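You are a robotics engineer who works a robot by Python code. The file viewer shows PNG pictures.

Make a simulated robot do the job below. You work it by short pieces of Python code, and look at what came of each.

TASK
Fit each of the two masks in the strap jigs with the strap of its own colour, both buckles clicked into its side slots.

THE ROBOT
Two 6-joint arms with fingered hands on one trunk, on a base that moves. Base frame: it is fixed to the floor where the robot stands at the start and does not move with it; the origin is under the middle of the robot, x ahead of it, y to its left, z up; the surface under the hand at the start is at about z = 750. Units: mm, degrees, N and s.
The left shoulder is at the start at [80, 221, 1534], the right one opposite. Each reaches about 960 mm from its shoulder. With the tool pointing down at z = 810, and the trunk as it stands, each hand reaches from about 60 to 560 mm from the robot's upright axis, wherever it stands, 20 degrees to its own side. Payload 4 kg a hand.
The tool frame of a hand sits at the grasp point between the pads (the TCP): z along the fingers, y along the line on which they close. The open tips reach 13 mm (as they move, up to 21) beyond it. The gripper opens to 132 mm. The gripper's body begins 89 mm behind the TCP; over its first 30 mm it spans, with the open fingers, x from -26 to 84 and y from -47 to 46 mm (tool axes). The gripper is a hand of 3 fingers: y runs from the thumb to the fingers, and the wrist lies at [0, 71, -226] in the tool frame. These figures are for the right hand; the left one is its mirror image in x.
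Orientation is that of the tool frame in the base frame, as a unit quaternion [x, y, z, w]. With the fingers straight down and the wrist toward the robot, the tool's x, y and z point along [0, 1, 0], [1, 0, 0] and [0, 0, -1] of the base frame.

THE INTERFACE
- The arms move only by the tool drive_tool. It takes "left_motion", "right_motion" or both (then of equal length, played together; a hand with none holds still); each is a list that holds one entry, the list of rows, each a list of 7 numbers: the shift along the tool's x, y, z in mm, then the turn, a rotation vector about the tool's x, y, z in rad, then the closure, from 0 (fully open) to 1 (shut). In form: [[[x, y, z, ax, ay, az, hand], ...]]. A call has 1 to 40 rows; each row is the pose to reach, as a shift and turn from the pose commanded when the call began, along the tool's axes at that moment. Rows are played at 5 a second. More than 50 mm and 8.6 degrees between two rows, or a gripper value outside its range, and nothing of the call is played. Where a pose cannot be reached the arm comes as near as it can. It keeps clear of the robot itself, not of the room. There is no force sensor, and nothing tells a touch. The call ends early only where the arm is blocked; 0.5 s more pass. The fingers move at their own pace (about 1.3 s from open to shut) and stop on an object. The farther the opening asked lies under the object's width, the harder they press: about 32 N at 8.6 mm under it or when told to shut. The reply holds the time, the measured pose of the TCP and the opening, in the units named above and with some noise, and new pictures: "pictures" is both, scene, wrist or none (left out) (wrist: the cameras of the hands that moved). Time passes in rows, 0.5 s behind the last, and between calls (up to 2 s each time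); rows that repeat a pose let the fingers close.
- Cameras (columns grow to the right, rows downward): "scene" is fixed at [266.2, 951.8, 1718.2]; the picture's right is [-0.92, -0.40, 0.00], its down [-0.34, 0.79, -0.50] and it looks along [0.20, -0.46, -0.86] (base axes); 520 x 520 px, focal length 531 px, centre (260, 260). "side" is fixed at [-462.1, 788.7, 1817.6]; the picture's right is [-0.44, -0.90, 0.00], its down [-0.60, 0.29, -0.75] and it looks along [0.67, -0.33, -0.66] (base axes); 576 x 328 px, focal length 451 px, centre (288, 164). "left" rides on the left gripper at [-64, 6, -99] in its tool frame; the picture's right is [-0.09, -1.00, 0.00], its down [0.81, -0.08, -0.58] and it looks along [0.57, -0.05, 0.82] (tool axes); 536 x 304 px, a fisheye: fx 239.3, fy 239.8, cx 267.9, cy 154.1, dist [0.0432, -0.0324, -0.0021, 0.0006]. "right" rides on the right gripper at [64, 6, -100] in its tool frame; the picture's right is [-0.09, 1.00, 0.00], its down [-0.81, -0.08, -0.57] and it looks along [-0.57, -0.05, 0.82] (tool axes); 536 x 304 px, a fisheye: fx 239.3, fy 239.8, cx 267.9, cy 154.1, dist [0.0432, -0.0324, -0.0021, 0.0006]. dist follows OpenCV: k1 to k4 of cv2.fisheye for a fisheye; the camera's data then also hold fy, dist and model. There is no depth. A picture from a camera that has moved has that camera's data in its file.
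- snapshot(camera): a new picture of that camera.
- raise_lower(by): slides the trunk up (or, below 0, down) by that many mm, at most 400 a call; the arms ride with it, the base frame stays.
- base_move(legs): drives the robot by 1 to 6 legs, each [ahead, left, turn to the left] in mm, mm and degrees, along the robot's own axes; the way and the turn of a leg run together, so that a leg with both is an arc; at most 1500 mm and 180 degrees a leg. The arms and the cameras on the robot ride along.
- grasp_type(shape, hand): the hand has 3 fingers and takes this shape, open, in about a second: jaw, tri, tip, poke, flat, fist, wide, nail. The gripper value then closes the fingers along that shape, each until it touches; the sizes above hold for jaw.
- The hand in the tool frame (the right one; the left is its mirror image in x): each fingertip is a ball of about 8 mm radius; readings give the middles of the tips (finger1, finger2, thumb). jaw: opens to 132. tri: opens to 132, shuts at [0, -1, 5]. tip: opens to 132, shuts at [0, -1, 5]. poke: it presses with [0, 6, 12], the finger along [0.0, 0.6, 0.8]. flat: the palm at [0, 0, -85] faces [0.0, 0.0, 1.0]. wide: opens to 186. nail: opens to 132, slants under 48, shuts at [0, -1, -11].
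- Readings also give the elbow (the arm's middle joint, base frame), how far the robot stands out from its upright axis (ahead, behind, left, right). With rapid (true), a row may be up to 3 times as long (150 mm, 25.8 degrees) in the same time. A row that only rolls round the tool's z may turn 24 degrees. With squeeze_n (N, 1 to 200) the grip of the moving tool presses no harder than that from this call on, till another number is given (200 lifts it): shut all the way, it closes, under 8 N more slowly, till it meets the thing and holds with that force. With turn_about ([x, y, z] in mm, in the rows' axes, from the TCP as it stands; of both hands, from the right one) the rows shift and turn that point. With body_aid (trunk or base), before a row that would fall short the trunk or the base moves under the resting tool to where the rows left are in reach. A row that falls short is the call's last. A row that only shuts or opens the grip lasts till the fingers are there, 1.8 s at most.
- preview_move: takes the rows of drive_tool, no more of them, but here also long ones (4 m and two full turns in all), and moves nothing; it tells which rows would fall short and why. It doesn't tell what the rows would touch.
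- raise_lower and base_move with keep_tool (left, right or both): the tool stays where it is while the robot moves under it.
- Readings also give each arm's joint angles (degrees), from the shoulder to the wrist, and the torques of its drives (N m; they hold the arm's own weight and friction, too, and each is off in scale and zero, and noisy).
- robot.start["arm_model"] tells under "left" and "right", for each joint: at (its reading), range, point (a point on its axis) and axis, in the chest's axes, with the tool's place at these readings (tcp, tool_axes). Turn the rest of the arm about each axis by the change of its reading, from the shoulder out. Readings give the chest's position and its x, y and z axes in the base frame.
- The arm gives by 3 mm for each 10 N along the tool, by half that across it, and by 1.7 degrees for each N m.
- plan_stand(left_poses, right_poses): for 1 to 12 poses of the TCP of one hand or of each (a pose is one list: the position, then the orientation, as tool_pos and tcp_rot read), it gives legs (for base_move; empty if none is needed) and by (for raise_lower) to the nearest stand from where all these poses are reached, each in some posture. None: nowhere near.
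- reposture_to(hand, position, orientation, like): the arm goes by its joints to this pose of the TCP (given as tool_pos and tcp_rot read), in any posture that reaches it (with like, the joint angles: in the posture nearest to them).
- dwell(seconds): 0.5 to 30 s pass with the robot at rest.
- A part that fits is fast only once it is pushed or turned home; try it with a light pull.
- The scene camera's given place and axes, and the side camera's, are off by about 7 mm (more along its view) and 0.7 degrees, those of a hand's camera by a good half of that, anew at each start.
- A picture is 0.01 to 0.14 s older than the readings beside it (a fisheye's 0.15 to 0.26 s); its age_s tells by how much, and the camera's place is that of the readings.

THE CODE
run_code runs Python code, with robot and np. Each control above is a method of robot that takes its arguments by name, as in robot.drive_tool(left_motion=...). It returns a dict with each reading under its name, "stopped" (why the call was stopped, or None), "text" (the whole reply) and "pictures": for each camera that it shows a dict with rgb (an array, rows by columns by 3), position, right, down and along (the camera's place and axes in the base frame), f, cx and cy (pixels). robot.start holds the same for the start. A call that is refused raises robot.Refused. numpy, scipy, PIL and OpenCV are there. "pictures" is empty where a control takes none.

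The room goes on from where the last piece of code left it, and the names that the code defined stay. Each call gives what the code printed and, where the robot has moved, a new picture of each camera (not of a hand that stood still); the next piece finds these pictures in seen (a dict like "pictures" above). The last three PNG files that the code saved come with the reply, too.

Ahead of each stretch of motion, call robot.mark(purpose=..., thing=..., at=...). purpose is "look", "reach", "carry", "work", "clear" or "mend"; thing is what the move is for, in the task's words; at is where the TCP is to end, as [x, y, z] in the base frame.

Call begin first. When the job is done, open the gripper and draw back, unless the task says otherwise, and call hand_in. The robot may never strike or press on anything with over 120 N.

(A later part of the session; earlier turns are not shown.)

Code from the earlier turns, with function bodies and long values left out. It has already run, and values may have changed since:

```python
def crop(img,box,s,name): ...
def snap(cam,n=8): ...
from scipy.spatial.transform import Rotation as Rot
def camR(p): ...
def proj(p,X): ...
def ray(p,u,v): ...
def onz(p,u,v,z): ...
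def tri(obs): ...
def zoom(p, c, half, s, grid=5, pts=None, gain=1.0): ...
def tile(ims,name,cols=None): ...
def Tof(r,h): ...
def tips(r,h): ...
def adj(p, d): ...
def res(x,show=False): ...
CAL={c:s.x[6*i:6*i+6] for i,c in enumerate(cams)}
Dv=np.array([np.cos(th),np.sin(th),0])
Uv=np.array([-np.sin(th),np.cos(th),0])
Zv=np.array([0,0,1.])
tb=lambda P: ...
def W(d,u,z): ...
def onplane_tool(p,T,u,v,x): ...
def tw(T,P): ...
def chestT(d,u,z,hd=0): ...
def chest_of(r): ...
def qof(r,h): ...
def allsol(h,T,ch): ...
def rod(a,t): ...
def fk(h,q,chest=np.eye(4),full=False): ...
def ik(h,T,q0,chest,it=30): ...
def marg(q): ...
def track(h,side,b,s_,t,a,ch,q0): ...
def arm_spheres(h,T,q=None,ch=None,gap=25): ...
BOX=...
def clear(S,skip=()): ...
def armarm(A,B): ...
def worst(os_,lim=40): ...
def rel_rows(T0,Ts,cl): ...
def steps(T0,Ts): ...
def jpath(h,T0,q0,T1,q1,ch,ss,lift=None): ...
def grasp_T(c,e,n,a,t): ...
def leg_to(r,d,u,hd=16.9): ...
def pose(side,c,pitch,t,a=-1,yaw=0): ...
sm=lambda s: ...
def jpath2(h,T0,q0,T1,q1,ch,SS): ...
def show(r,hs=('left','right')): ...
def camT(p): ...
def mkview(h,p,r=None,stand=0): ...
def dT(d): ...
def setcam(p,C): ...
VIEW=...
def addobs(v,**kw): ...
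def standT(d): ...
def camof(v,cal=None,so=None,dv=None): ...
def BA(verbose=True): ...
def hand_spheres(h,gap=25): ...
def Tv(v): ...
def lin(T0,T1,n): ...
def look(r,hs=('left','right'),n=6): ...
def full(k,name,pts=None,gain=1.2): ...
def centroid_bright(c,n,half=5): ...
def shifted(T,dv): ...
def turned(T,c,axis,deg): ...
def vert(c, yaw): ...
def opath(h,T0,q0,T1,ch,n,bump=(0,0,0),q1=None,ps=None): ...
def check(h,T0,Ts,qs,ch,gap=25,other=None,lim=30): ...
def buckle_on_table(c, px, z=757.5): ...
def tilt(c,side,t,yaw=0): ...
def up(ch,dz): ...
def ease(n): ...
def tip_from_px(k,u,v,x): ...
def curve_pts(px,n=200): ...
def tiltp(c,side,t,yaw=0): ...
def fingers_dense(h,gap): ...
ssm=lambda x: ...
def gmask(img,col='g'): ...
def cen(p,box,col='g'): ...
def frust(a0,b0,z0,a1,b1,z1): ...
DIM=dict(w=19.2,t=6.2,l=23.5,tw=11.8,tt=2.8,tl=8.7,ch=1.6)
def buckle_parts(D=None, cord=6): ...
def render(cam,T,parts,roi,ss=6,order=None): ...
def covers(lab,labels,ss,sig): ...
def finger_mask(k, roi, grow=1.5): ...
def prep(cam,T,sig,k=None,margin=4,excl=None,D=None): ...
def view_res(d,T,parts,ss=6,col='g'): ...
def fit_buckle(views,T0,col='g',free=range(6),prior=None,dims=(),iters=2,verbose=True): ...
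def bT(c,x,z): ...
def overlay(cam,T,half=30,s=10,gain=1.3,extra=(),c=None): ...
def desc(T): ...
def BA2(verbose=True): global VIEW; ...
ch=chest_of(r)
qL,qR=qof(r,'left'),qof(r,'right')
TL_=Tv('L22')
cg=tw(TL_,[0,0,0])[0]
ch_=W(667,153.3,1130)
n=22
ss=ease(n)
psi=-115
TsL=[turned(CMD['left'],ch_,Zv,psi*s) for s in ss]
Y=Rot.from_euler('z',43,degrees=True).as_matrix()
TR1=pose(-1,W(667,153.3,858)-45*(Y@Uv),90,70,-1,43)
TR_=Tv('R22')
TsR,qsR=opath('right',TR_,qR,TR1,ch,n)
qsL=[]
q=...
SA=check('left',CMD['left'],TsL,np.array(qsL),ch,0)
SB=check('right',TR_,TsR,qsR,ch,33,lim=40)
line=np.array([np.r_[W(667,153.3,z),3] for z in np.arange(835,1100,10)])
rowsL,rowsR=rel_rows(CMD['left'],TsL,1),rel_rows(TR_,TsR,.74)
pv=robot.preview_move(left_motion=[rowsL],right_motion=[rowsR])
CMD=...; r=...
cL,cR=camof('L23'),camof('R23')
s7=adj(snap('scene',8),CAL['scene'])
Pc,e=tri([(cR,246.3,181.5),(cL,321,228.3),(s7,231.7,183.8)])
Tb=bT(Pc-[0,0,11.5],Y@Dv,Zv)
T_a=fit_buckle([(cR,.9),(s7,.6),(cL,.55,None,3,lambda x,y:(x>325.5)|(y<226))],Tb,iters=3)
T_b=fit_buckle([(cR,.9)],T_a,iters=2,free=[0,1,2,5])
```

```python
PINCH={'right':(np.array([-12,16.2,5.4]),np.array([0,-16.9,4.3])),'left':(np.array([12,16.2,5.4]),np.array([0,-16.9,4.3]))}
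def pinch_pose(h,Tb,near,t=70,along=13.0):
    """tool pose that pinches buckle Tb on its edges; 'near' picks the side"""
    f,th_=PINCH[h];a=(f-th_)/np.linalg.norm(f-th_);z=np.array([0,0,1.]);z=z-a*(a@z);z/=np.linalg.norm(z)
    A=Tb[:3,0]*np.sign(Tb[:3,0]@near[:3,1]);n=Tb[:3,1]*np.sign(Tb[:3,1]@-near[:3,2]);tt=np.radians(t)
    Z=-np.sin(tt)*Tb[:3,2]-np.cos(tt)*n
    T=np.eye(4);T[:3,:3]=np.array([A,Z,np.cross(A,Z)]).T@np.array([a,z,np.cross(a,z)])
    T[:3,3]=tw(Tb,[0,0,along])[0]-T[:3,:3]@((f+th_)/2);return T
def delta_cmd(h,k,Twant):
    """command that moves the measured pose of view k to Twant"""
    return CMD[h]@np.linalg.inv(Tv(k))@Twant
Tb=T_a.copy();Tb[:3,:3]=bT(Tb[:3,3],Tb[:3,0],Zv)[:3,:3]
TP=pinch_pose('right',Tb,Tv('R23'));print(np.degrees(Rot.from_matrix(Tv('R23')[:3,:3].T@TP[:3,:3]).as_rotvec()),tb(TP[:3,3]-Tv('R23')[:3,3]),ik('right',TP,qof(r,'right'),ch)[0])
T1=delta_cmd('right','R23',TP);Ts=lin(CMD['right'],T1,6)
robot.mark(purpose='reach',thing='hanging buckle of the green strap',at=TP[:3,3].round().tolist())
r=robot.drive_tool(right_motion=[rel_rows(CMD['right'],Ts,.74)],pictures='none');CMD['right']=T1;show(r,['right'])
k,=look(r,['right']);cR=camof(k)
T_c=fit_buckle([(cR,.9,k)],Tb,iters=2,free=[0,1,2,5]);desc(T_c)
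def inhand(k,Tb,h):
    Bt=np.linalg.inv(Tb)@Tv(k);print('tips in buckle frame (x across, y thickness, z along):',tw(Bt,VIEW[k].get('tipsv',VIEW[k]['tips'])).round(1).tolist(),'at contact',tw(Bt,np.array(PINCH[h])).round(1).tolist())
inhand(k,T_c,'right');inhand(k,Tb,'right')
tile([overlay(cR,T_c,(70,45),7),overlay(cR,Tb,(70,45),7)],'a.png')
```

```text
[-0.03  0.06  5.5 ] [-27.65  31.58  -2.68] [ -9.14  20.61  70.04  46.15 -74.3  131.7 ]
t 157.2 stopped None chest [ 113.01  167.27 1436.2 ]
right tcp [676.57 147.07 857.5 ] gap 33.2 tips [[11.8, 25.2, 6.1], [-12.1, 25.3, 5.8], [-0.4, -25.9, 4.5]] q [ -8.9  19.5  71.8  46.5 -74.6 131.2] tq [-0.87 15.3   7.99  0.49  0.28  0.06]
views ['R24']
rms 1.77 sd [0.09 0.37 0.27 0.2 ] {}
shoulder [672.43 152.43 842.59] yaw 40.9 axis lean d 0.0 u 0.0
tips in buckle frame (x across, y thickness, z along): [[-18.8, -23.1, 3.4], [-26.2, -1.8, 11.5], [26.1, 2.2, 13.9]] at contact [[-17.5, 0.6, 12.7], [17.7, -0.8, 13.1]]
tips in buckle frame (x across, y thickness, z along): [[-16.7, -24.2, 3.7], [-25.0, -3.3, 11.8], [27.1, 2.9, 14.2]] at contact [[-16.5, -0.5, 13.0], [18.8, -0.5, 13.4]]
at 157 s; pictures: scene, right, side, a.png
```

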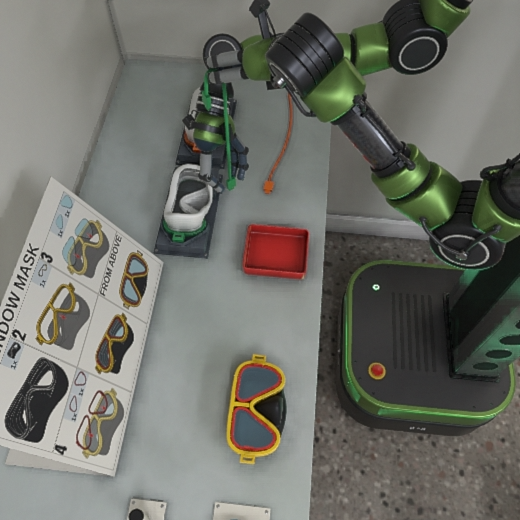

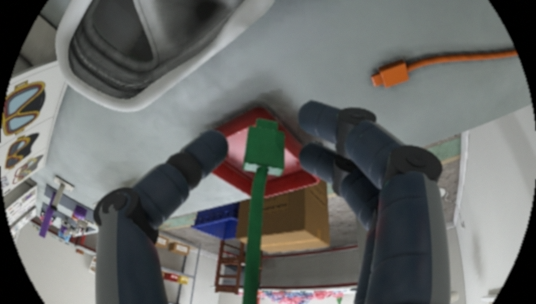

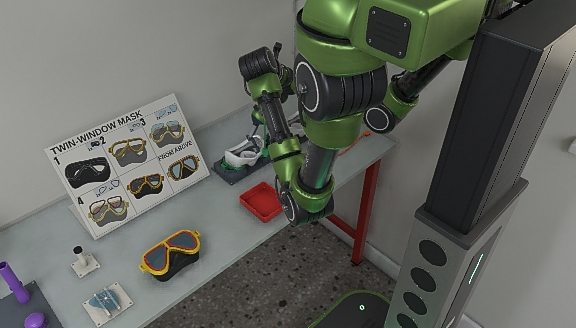

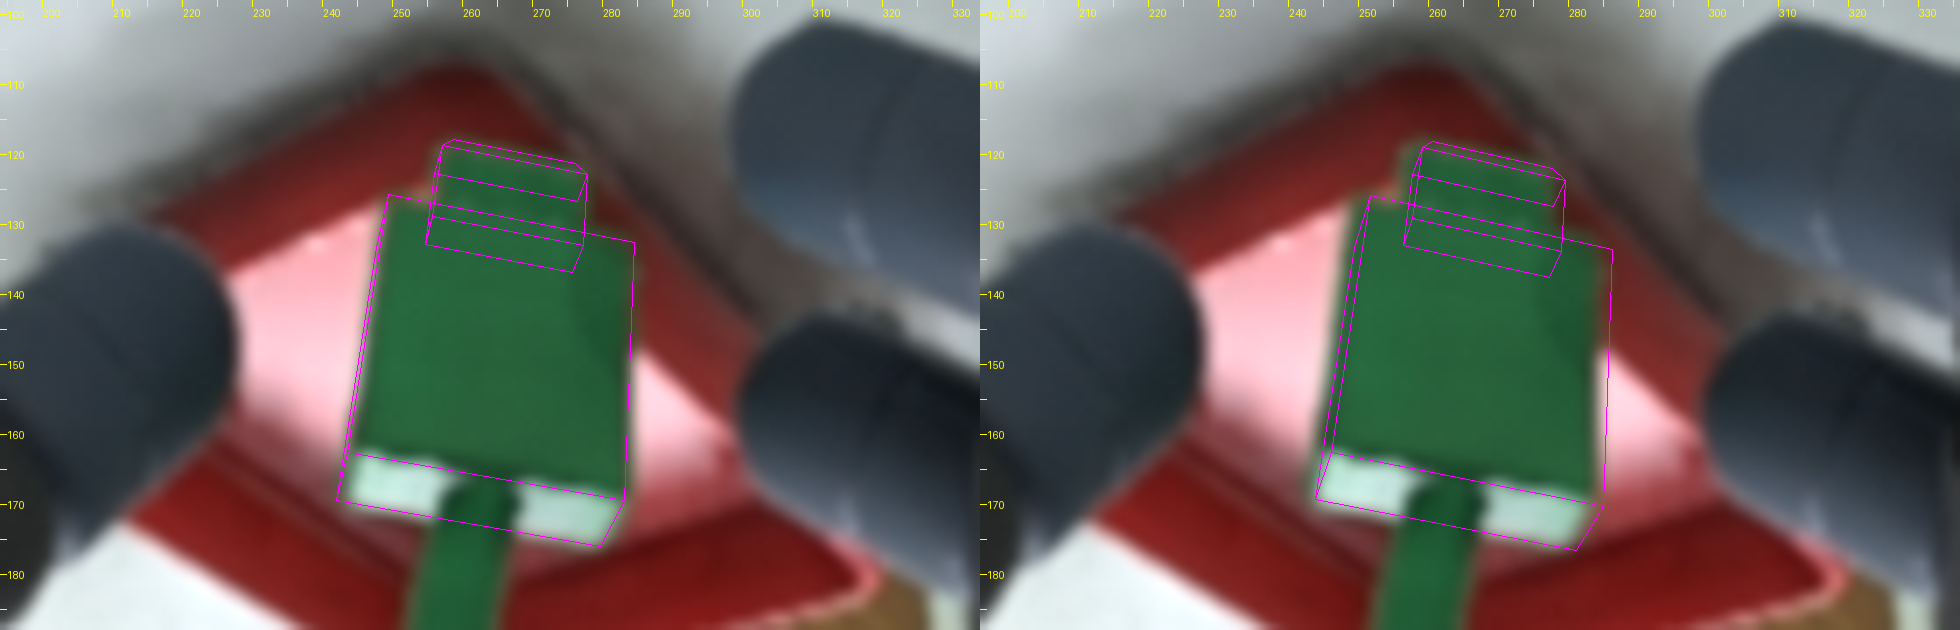

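```python
Z6=[0]*6
r=robot.drive_tool(right_motion=[[Z6+[c_] for c_ in(.80,.845,.88,1)]],squeeze_n=12,pictures='none');show(r,['right'])
r=robot.dwell(seconds=1);show(r,['right'])
k,=look(r,['right']);cR=camof(k)
tile([overlay(cR,T_c,(70,50),10)],'a.png')
```

```text
t 159.3 stopped None chest [ 112.98  167.18 1436.2 ]
right tcp [676.6  147.17 857.4 ] gap 16.2 tips [[12.5, 7.3, 2.1], [-11.9, 16.9, 5.4], [0.3, -13.6, 2.8]] q [ -8.9  19.5  71.8  46.5 -74.5 131.2] tq [-0.28 15.86  7.87  0.56  0.15  0.04]
t 160.3 stopped None chest [ 112.98  167.18 1436.2 ]
right tcp [676.6  147.17 857.4 ] gap 15.8 tips [[12.5, 7.3, 2.1], [-11.9, 16.9, 5.4], [0.3, -13.6, 2.8]] q [ -8.9  19.5  71.8  46.5 -74.5 131.2] tq [-0.65 15.92  7.57  0.47  0.23  0.01]
views ['R25']
at 160 s; pictures: scene, right, side, a.png
```

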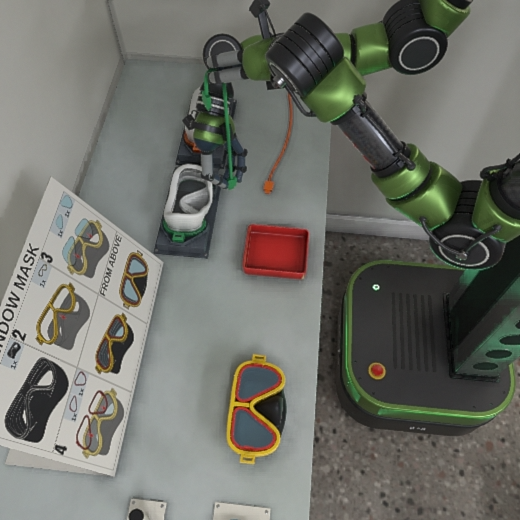

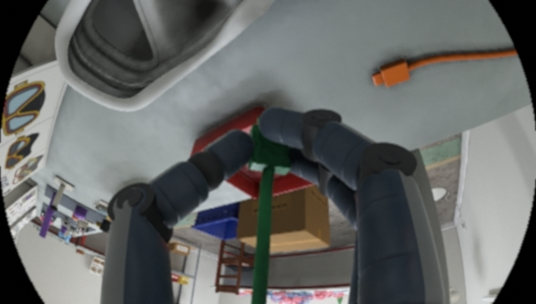

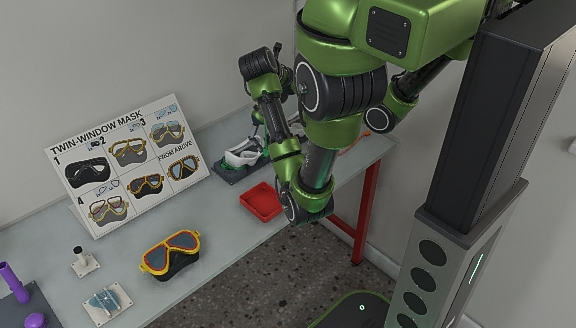

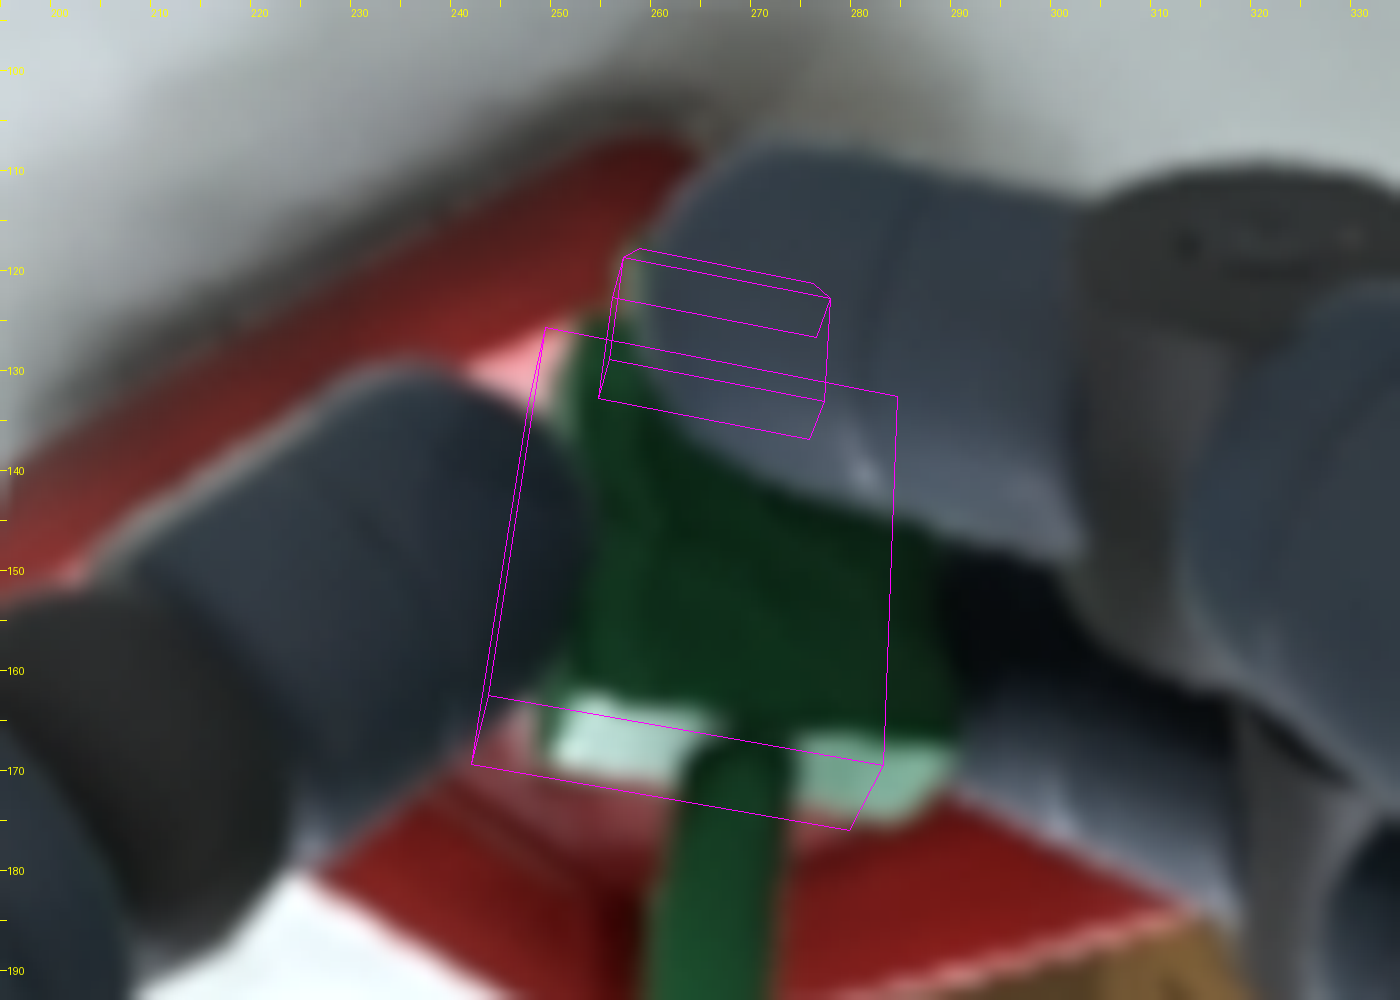

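```python
r=robot.dwell(seconds=15);show(r,['right'])
k2,=look(r,['right'])
a,b=[VIEW[x]['p']['rgb'][105:185,235:300] for x in(k,k2)];print(np.abs(a-b).mean(),np.abs(a-b).max())
tile([zoom(camof(x),(268,148),(35,40),10,gain=1.8) for x in(k,k2)],'a.png')
```

```text
t 175.3 stopped None chest [ 112.98  167.18 1436.2 ]
right tcp [676.6  147.17 857.5 ] gap 13.5 tips [[12.2, 5.4, 1.7], [-11.6, 15.9, 5.3], [-0.1, -13.8, 3.0]] q [ -8.9  19.5  71.8  46.5 -74.5 131.2] tq [-0.26 15.79  7.6   0.45  0.2   0.04]
views ['R26']
7.727735042735043 118.83333333333334
at 175 s; pictures: scene, side, a.png
```

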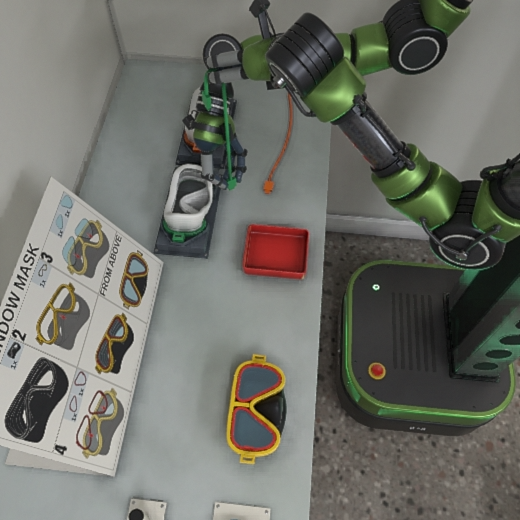

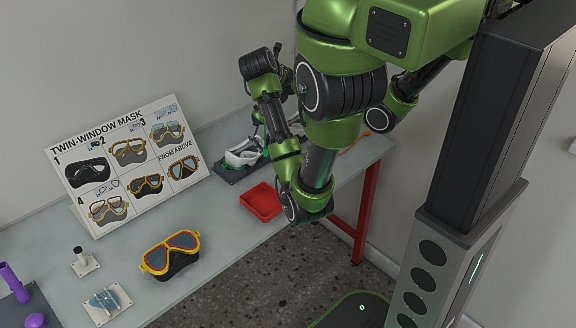

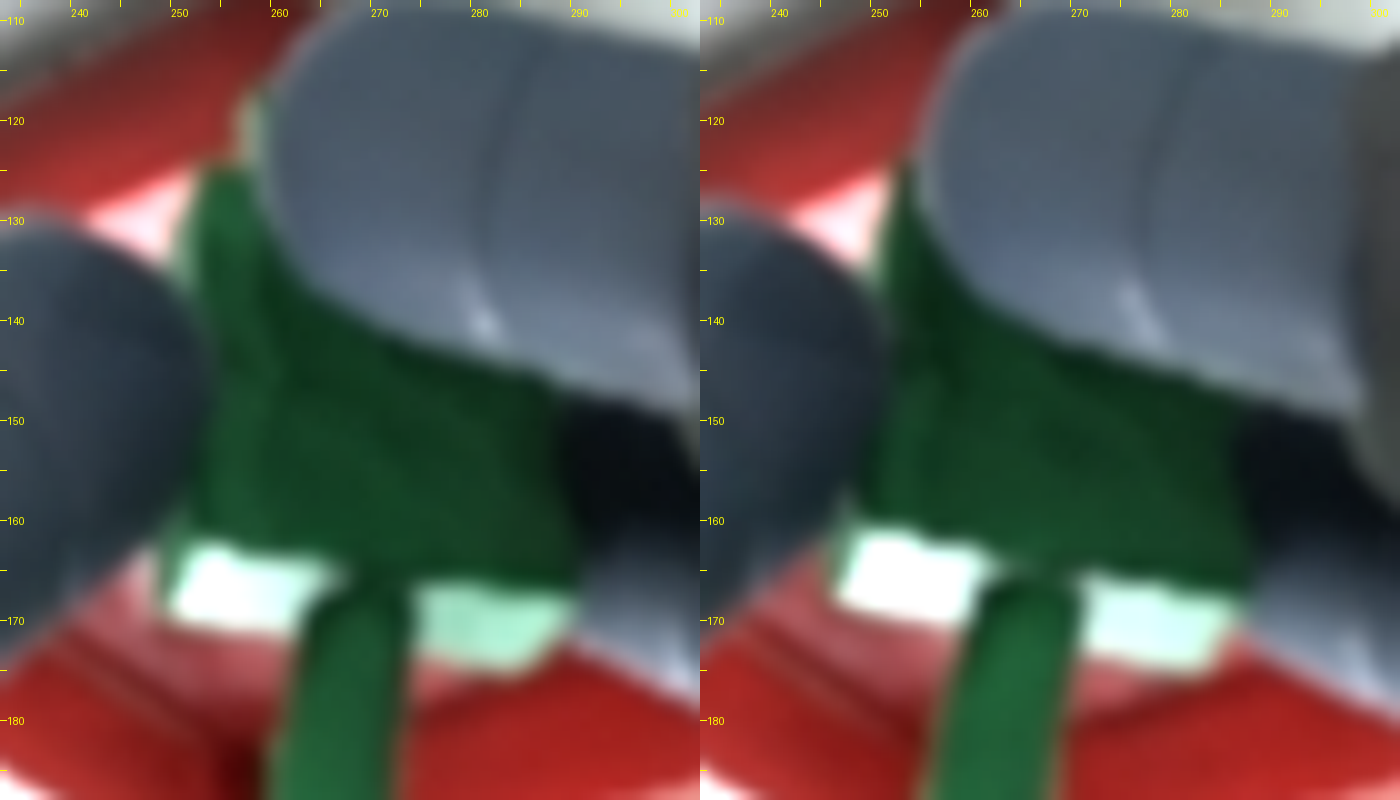

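```python
r=robot.drive_tool(right_motion=[[Z6+[1]]*2],squeeze_n=6,pictures='none');show(r,['right'])
r=robot.dwell(seconds=3);show(r,['right']);k,=look(r,['right'])
r=robot.dwell(seconds=12);show(r,['right']);k2,=look(r,['right'])
tile([zoom(camof(x),(268,148),(40,40),10,gain=1.8) for x in(k,k2)],'a.png')
```

```text
t 176.3 stopped None chest [ 112.98  167.18 1436.2 ]
right tcp [676.6  147.17 857.5 ] gap 12.5 tips [[11.1, 8.6, 2.7], [-11.6, 15.9, 5.3], [0.5, -14.9, 4.1]] q [ -8.9  19.5  71.8  46.5 -74.6 131.2] tq [-0.26 15.76  7.55  0.47  0.19  0.01]
t 179.3 stopped None chest [ 112.98  167.18 1436.2 ]
right tcp [676.6  147.17 857.5 ] gap 13.0 tips [[11.1, 8.6, 2.7], [-11.6, 15.9, 5.3], [0.5, -14.9, 4.1]] q [ -8.9  19.5  71.8  46.5 -74.5 131.2] tq [ 0.   15.83  7.74  0.49  0.22  0.01]
views ['R27']
t 191.4 stopped None chest [ 112.98  167.18 1436.2 ]
right tcp [676.6  147.17 857.5 ] gap 12.9 tips [[11.1, 8.6, 2.7], [-11.6, 15.9, 5.3], [0.5, -14.9, 4.1]] q [ -8.9  19.5  71.8  46.5 -74.5 131.2] tq [-0.38 15.82  7.43  0.47  0.2   0.02]
views ['R28']
at 191 s; pictures: scene, side, a.png
```

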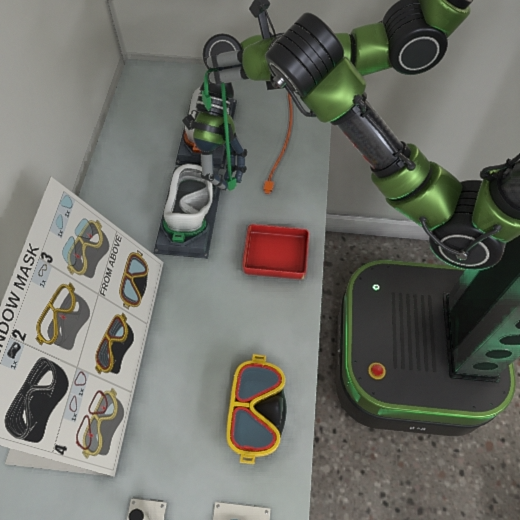

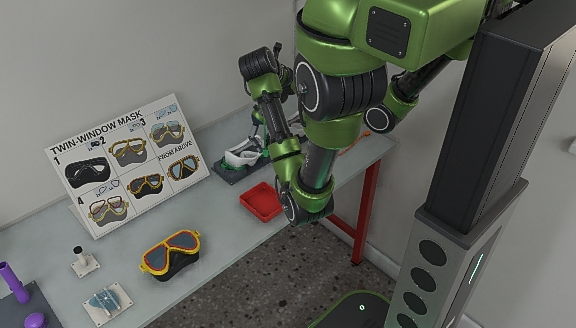

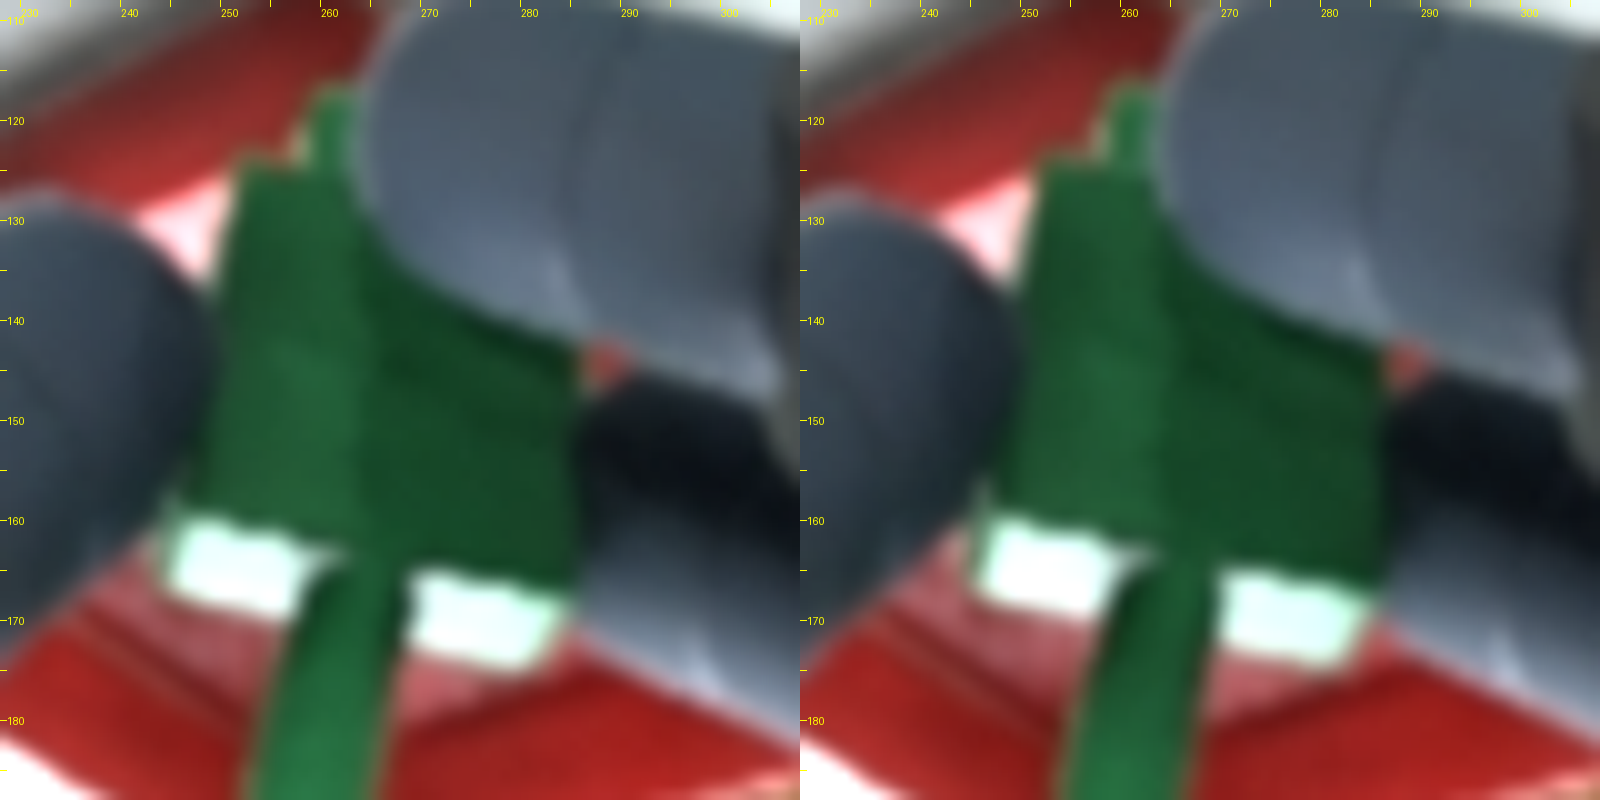

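```python
ch=chest_of(r);qL,qR=qof(r,'left'),qof(r,'right')
TR1=pose(-1,W(655,140,1185),5,70,-1,-5);TL1=pose(1,W(655,195,940),90,70,-1,-20)
qR1,e1=ik('right',TR1,[-45,38,70,-60,-100,160],ch,60);qL1,e2=ik('left',TL1,[-10,10,95,40,-65,150],ch,60);print(qR1,e1,qL1,e2)
def swap_paths(TLa,TRa,TL1,TR1,qL,qR,qL1,qR1,ch,n,bl,br,pl=None,pr=None):
    a=opath('left',TLa,qL,TL1,ch,n,bump=bl,q1=qL1,ps=pl);b=opath('right',TRa,qR,TR1,ch,n,bump=br,q1=qR1,ps=pr);return a,b
n=30
for bl,br in[((0,150,0),(0,-50,0)),((-20,160,-10),(10,-45,10))]:
    (TsL,qsL),(TsR,qsR)=swap_paths(CMD['left'],CMD['right'],TL1,TR1,qL,qR,qL1,qR1,ch,n,bl,br)
    SA=check('left',CMD['left'],TsL,qsL,ch,0);SB=check('right',CMD['right'],TsR,qsR,ch,15)
    print([round(armarm(a,b)) for a,b in zip(SA,SB)]);print([round(np.linalg.norm(tw(a,[0,0,-8])-tw(b,[-10,0,-5]))) for a,b in zip(TsL,TsR)])
print(qsL[::3].round(0),qsR[::3].round(0))
```

```text
[ -42.8    38.38   82.71  -62.76 -108.48  155.59] 0.00014853030464699298 [ -9.28  11.79  95.93  37.83 -74.03 155.15] 0.025086706422721174
left steps [18.   5.7] joint margin 15.9 j7max 155.0 {} 
right steps [15.9  4.8] joint margin 6.5 j7max 156.0 {} 
[64, 65, 68, 69, 70, 70, 72, 75, 79, 81, 81, 81, 81, 80, 78, 73, 66, 61, 58, 56, 49, 40, 35, 34, 33, 33, 32, 34, 36, 37]
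[267, 260, 253, 244, 235, 227, 221, 217, 215, 214, 215, 217, 220, 221, 223, 223, 222, 221, 219, 217, 215, 214, 215, 217, 221, 225, 230, 235, 239, 242]
left steps [19.5  5.7] joint margin 15.7 j7max 155.0 {} 
right steps [16.1  4.8] joint margin 6.5 j7max 156.0 {} 
[64, 65, 69, 69, 70, 71, 75, 82, 87, 92, 97, 99, 99, 99, 98, 93, 86, 81, 77, 73, 62, 51, 44, 41, 40, 39, 36, 36, 36, 37]
[266, 259, 250, 239, 229, 220, 213, 209, 208, 209, 211, 216, 220, 224, 228, 230, 231, 231, 229, 228, 226, 225, 225, 225, 227, 230, 233, 237, 240, 242]
[[-18.   8. 124.  39. -94.  56.]
 [-13.   6. 125.  41. -95.  60.]
 [ -7.   4. 126.  44. -97.  67.]
 [ -1.   3. 125.  47. -99.  76.]
 [  4.   4. 122.  48. -99.  87.]
 [  5.   5. 118.  48. -97. 101.]
 [  3.   7. 112.  46. -92. 116.]
 [ -0.   8. 107.  43. -86. 130.]
 [ -5.  10. 101.  40. -80. 143.]
 [ -8.  11.  97.  38. -76. 152.]] [[  -9.   20.   71.   45.  -75.  132.]
 [ -11.   21.   75.   39.  -79.  135.]
 [ -13.   22.   80.   30.  -86.  138.]
 [ -17.   24.   86.   17.  -95.  141.]
 [ -23.   26.   90.    2. -101.  142.]
 [ -28.   28.   92.  -14. -106.  142.]
 [ -34.   30.   92.  -30. -108.  144.]
 [ -38.   33.   89.  -44. -108.  147.]
 [ -41.   36.   86.  -54. -108.  151.]
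 [ -42.   38.   84.  -61. -108.  154.]]
at 191 s; pictures: none, as the robot has not moved
```

```python
TR1=pose(-1,W(655,140,1192),5,70,-1,-5);TL1=pose(1,W(655,200,930),90,70,-1,-20)
qR1,e1=ik('right',TR1,qR1,ch,60);qL1,e2=ik('left',TL1,qL1,ch,60)
(TsL,qsL),(TsR,qsR)=swap_paths(CMD['left'],CMD['right'],TL1,TR1,qL,qR,qL1,qR1,ch,n,(-20,155,-10),(10,-45,10))
SA=check('left',CMD['left'],TsL,qsL,ch,0);SB=check('right',CMD['right'],TsR,qsR,ch,15)
print(min(armarm(a,b) for a,b in zip(SA,SB)),[round(np.linalg.norm(tw(a,[0,0,-8])-tw(b,[-10,0,-5]))) for a,b in zip(TsL,TsR)][::3])
rowsL,rowsR=rel_rows(CMD['left'],TsL,1),rel_rows(CMD['right'],TsR,1)
pv=robot.preview_move(left_motion=[rowsL],right_motion=[rowsR]);print(pv['text'])
if 'every row' in pv['text']:
    robot.mark(purpose='carry',thing='green strap',at=TR1[:3,3].round().tolist())
    r=robot.drive_tool(left_motion=[rowsL],right_motion=[rowsR],pictures='wrist');CMD={'left':TL1,'right':TR1};show(r)
    for c_ in('right','left'):zoom(r['pictures'][c_],(268,152),(268,152),2,grid=10,gain=1.2).save(c_+'.png')
```

```text
left steps [19.4  5.7] joint margin 16.3 j7max 154.0 {} 
right steps [16.4  4.8] joint margin 6.1 j7max 155.0 {} 
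51.4899588359913 [266, 238, 210, 204, 216, 229, 234, 235, 242, 254]
every row is in reach
left fingertips at the last pose, as now bent (base frame): [[575.0, 395.0, 923.0], [564.0, 376.0, 932.0], [573.0, 384.0, 930.0]]
right fingertips at the last pose, as now bent (base frame): [[585.0, 315.0, 1211.0], [569.0, 319.0, 1192.0], [601.0, 327.0, 1193.0]]
t 198.6 stopped None chest [ 113.9   169.51 1436.5 ]
left tcp [659.18 204.72 933.4 ] gap 0.1 tips [[-12.1, 1.5, 5.8], [11.7, 3.2, 4.5], [0.7, -2.5, 3.4]] q [ -9.2  10.7  96.2  38.1 -73.1 154.3] tq [-0.95 15.13  8.37  0.65  0.44 -0.06]
right tcp [ 656.44  140.65 1199.7 ] gap 12.9 tips [[11.1, 8.6, 2.7], [-11.6, 15.9, 5.3], [0.5, -14.9, 4.1]] q [ -42.9   38.    85.3  -63.4 -109.4  153.7] tq [ 0.05 20.06  6.82 -0.95  0.4  -0.21]
at 199 s; pictures: scene, right, left, side, right.png, left.png
```

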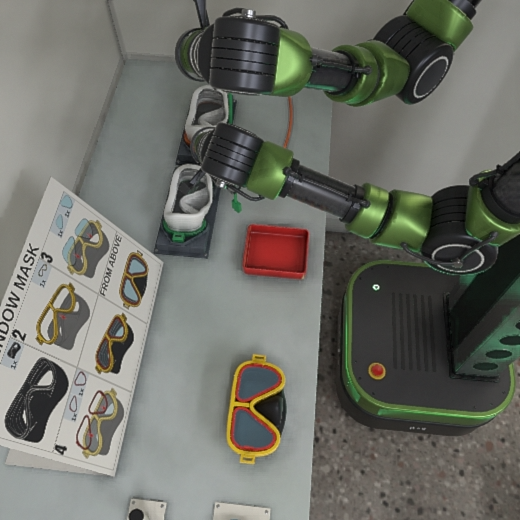

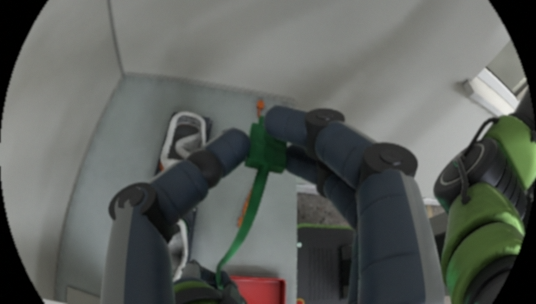

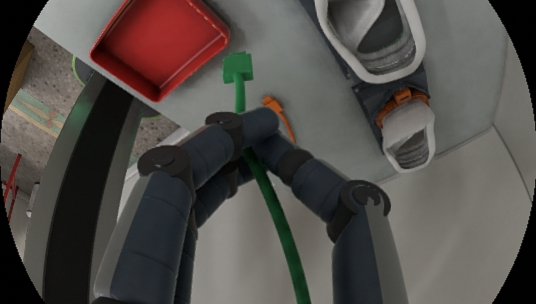

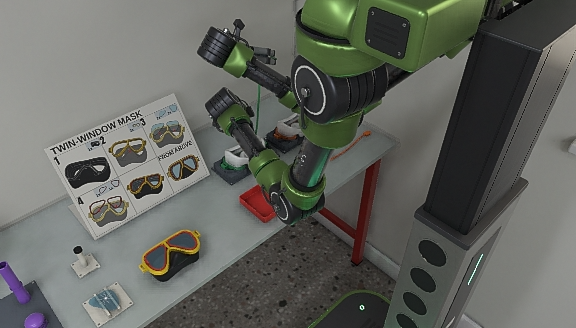

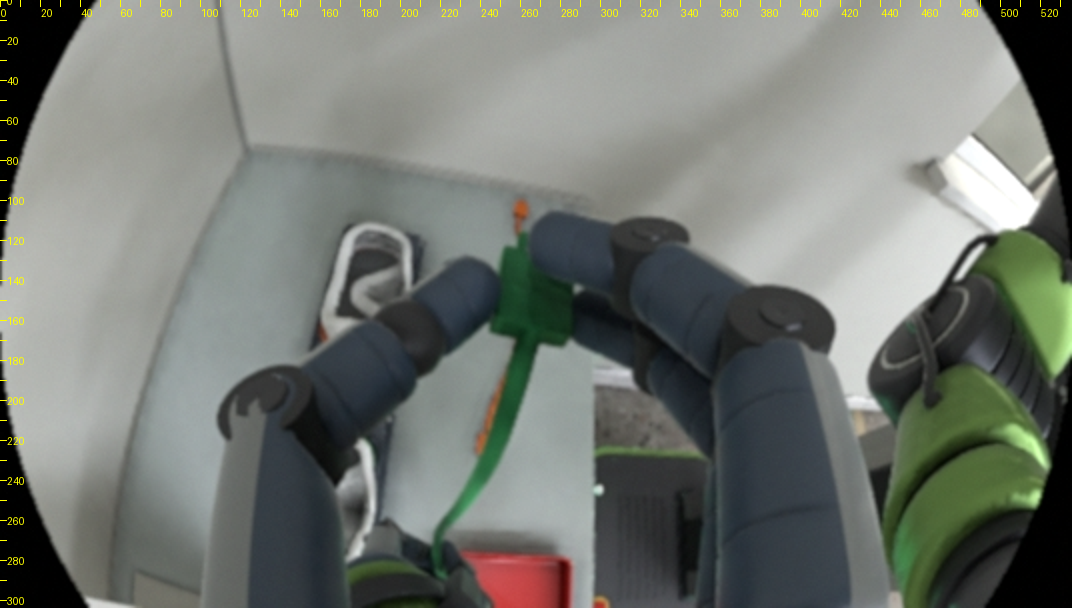

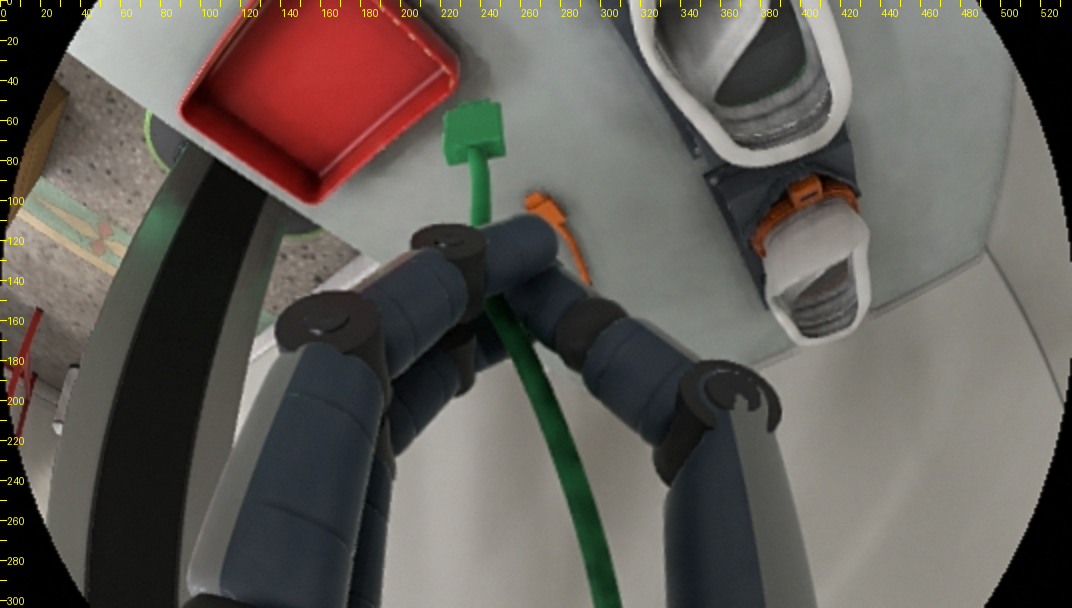

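```python
import inspect
print(BOX)
print(DIM)
sc=snap('scene',3);sd=snap('side',3)
from PIL import Image
Image.fromarray(np.clip(sc['rgb'],0,255).astype(np.uint8)).resize((1040,1040),Image.LANCZOS).save('sc.png')
Image.fromarray(np.clip(sd['rgb'],0,255).astype(np.uint8)).resize((1152,656),Image.LANCZOS).save('sd.png')
full('L28','l.png') if 'L28' in VIEW else print(list(VIEW)[-5:])
show(r)
```

```text
{'table': ((468, -330, 700), (1029, 1300, 750)), 'wallR': ((-2000, -500, 0), (2000, -330, 3000)), 'wallB': ((1029, -500, 0), (1200, 2000, 3000)), 'jigO': ((708, -197, 750), (826, 30, 784)), 'jigG': ((708, 51, 750), (826, 275, 784)), 'maskO': ((715, -153, 750), (808, -14, 836)), 'maskG': ((715, 93, 750), (808, 232, 836)), 'tray': ((500, 195, 750), (630, 306, 781)), 'yellow': ((505, 498, 750), (615.5, 640, 801)), 'post': ((700, 750, 750), (760, 810, 840)), 'yellow2': ((505, 498, 750), (608, 660, 801))}
{'w': 19.25, 't': 6.4, 'l': 23.4, 'tw': 11.9, 'tt': 3.4, 'tl': 9.2, 'ch': 1.6}
['R24', 'R25', 'R26', 'R27', 'R28']
t 198.6 stopped None chest [ 113.9   169.51 1436.5 ]
left tcp [659.18 204.72 933.4 ] gap 0.1 tips [[-12.1, 1.5, 5.8], [11.7, 3.2, 4.5], [0.7, -2.5, 3.4]] q [ -9.2  10.7  96.2  38.1 -73.1 154.3] tq [-0.95 15.13  8.37  0.65  0.44 -0.06]
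right tcp [ 656.44  140.65 1199.7 ] gap 12.9 tips [[11.1, 8.6, 2.7], [-11.6, 15.9, 5.3], [0.5, -14.9, 4.1]] q [ -42.9   38.    85.3  -63.4 -109.4  153.7] tq [ 0.05 20.06  6.82 -0.95  0.4  -0.21]
at 199 s; pictures: sc.png, sd.png
```

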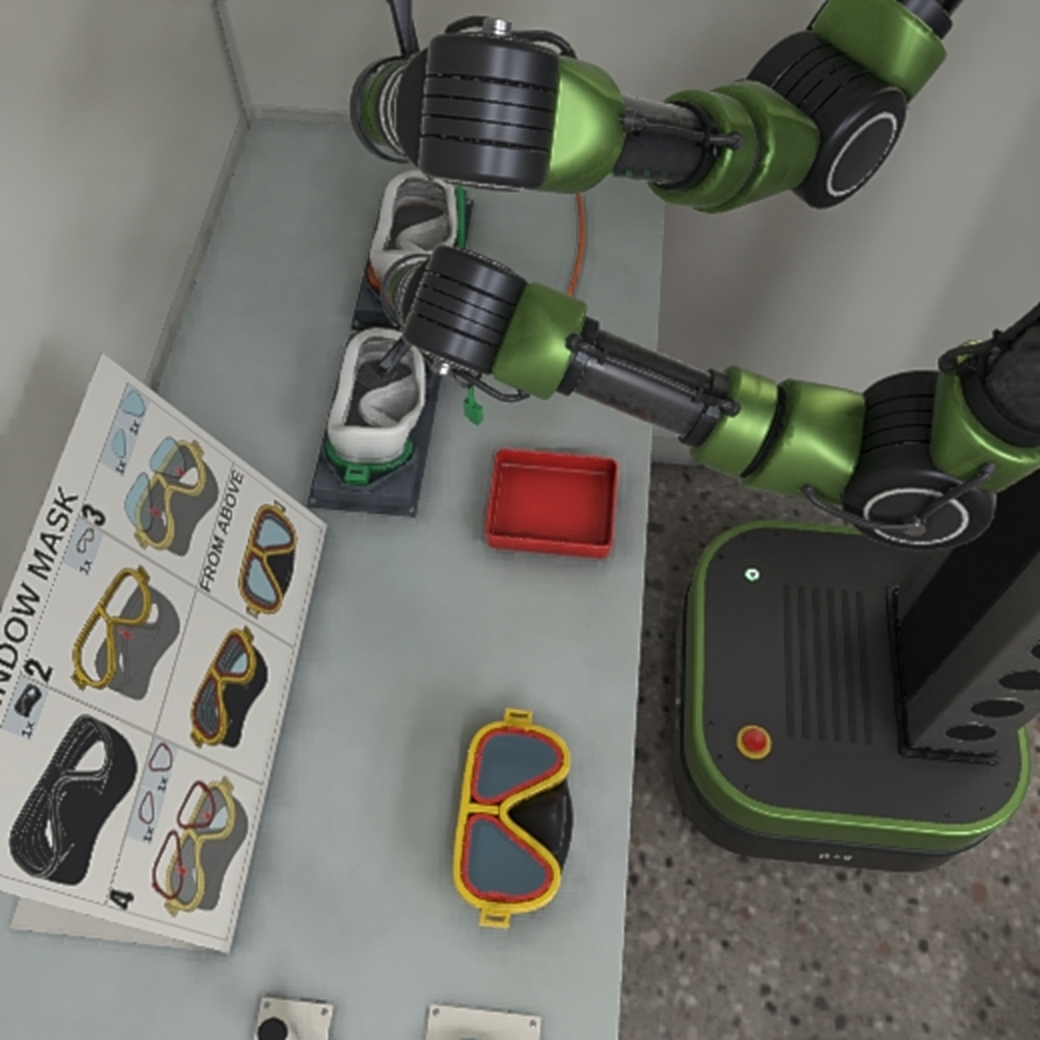

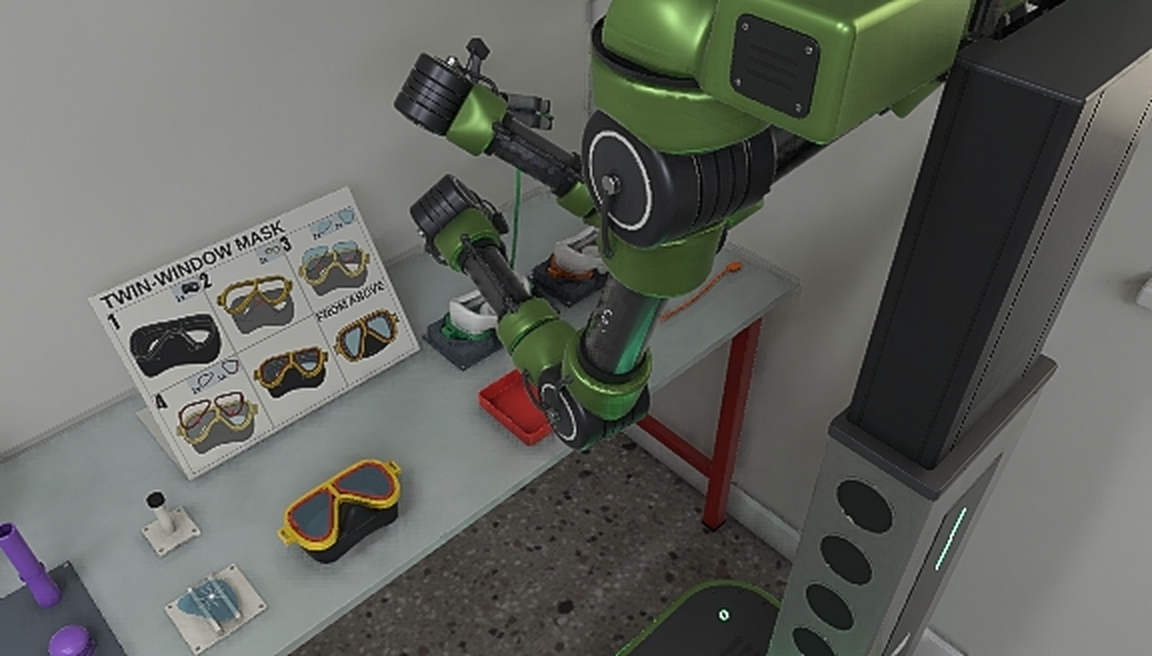

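```python
ks=look(r,('left','right'),4)
full(ks[0],'l.png');full(ks[1],'r.png')
print(np.round(CMD['left'],3));print(tb(CMD['left'][:3,3]),tb(CMD['left'][:3,0]),tb(CMD['left'][:3,1]),tb(CMD['left'][:3,2]))
print(tb(CMD['right'][:3,3]),tb(CMD['right'][:3,0]),tb(CMD['right'][:3,1]),tb(CMD['right'][:3,2]))
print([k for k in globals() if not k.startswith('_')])
```

```text
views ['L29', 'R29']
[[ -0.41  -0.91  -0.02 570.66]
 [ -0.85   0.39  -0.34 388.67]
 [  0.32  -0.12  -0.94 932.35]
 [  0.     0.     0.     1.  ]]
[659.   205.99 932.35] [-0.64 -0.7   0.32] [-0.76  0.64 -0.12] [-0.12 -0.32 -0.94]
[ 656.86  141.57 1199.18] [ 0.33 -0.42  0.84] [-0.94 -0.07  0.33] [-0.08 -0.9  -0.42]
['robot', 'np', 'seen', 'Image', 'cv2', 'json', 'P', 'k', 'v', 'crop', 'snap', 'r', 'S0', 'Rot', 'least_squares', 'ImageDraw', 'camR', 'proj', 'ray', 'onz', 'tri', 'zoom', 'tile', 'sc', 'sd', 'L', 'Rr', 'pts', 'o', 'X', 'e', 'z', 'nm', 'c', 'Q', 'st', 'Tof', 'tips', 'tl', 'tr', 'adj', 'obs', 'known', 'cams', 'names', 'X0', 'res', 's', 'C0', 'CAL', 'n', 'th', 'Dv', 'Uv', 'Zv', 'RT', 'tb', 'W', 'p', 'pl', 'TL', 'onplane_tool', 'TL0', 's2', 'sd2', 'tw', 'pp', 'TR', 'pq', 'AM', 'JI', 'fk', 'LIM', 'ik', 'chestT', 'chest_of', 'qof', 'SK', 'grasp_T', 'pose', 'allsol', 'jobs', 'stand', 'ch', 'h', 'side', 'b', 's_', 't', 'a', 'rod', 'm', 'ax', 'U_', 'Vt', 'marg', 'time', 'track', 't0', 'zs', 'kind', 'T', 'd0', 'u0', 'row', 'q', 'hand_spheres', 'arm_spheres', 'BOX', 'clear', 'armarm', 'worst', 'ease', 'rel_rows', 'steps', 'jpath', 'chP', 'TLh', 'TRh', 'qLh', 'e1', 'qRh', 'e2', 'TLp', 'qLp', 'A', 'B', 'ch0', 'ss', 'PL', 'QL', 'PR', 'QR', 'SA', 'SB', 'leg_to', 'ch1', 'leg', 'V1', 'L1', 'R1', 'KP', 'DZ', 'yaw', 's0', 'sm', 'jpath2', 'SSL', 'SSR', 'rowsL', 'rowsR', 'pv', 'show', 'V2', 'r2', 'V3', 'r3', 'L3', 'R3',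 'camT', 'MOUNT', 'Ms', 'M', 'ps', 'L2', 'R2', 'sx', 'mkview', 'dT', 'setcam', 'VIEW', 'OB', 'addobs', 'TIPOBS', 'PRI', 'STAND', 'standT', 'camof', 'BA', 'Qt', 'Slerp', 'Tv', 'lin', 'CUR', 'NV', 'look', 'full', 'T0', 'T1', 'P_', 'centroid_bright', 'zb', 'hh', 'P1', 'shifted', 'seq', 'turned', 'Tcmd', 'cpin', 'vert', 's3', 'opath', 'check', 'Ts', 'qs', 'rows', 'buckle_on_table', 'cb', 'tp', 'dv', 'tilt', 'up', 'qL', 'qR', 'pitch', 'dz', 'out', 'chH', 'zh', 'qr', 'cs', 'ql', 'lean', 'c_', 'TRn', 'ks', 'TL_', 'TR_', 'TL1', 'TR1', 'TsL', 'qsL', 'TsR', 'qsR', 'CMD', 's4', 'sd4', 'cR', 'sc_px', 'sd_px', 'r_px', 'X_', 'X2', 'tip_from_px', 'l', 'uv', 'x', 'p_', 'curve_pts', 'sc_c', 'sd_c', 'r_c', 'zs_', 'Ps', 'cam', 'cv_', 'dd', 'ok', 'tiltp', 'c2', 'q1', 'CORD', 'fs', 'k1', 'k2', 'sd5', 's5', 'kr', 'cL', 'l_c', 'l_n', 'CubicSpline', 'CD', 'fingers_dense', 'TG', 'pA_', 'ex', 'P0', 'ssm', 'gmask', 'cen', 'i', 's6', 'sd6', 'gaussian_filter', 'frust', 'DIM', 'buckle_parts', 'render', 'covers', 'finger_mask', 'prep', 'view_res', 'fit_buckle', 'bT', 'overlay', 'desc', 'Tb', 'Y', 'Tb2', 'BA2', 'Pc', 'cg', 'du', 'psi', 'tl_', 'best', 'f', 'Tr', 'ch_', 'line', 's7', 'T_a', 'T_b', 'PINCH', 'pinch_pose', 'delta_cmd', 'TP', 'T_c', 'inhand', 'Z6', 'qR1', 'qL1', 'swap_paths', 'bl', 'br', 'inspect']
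at 199 s; pictures: l.png, r.png
```

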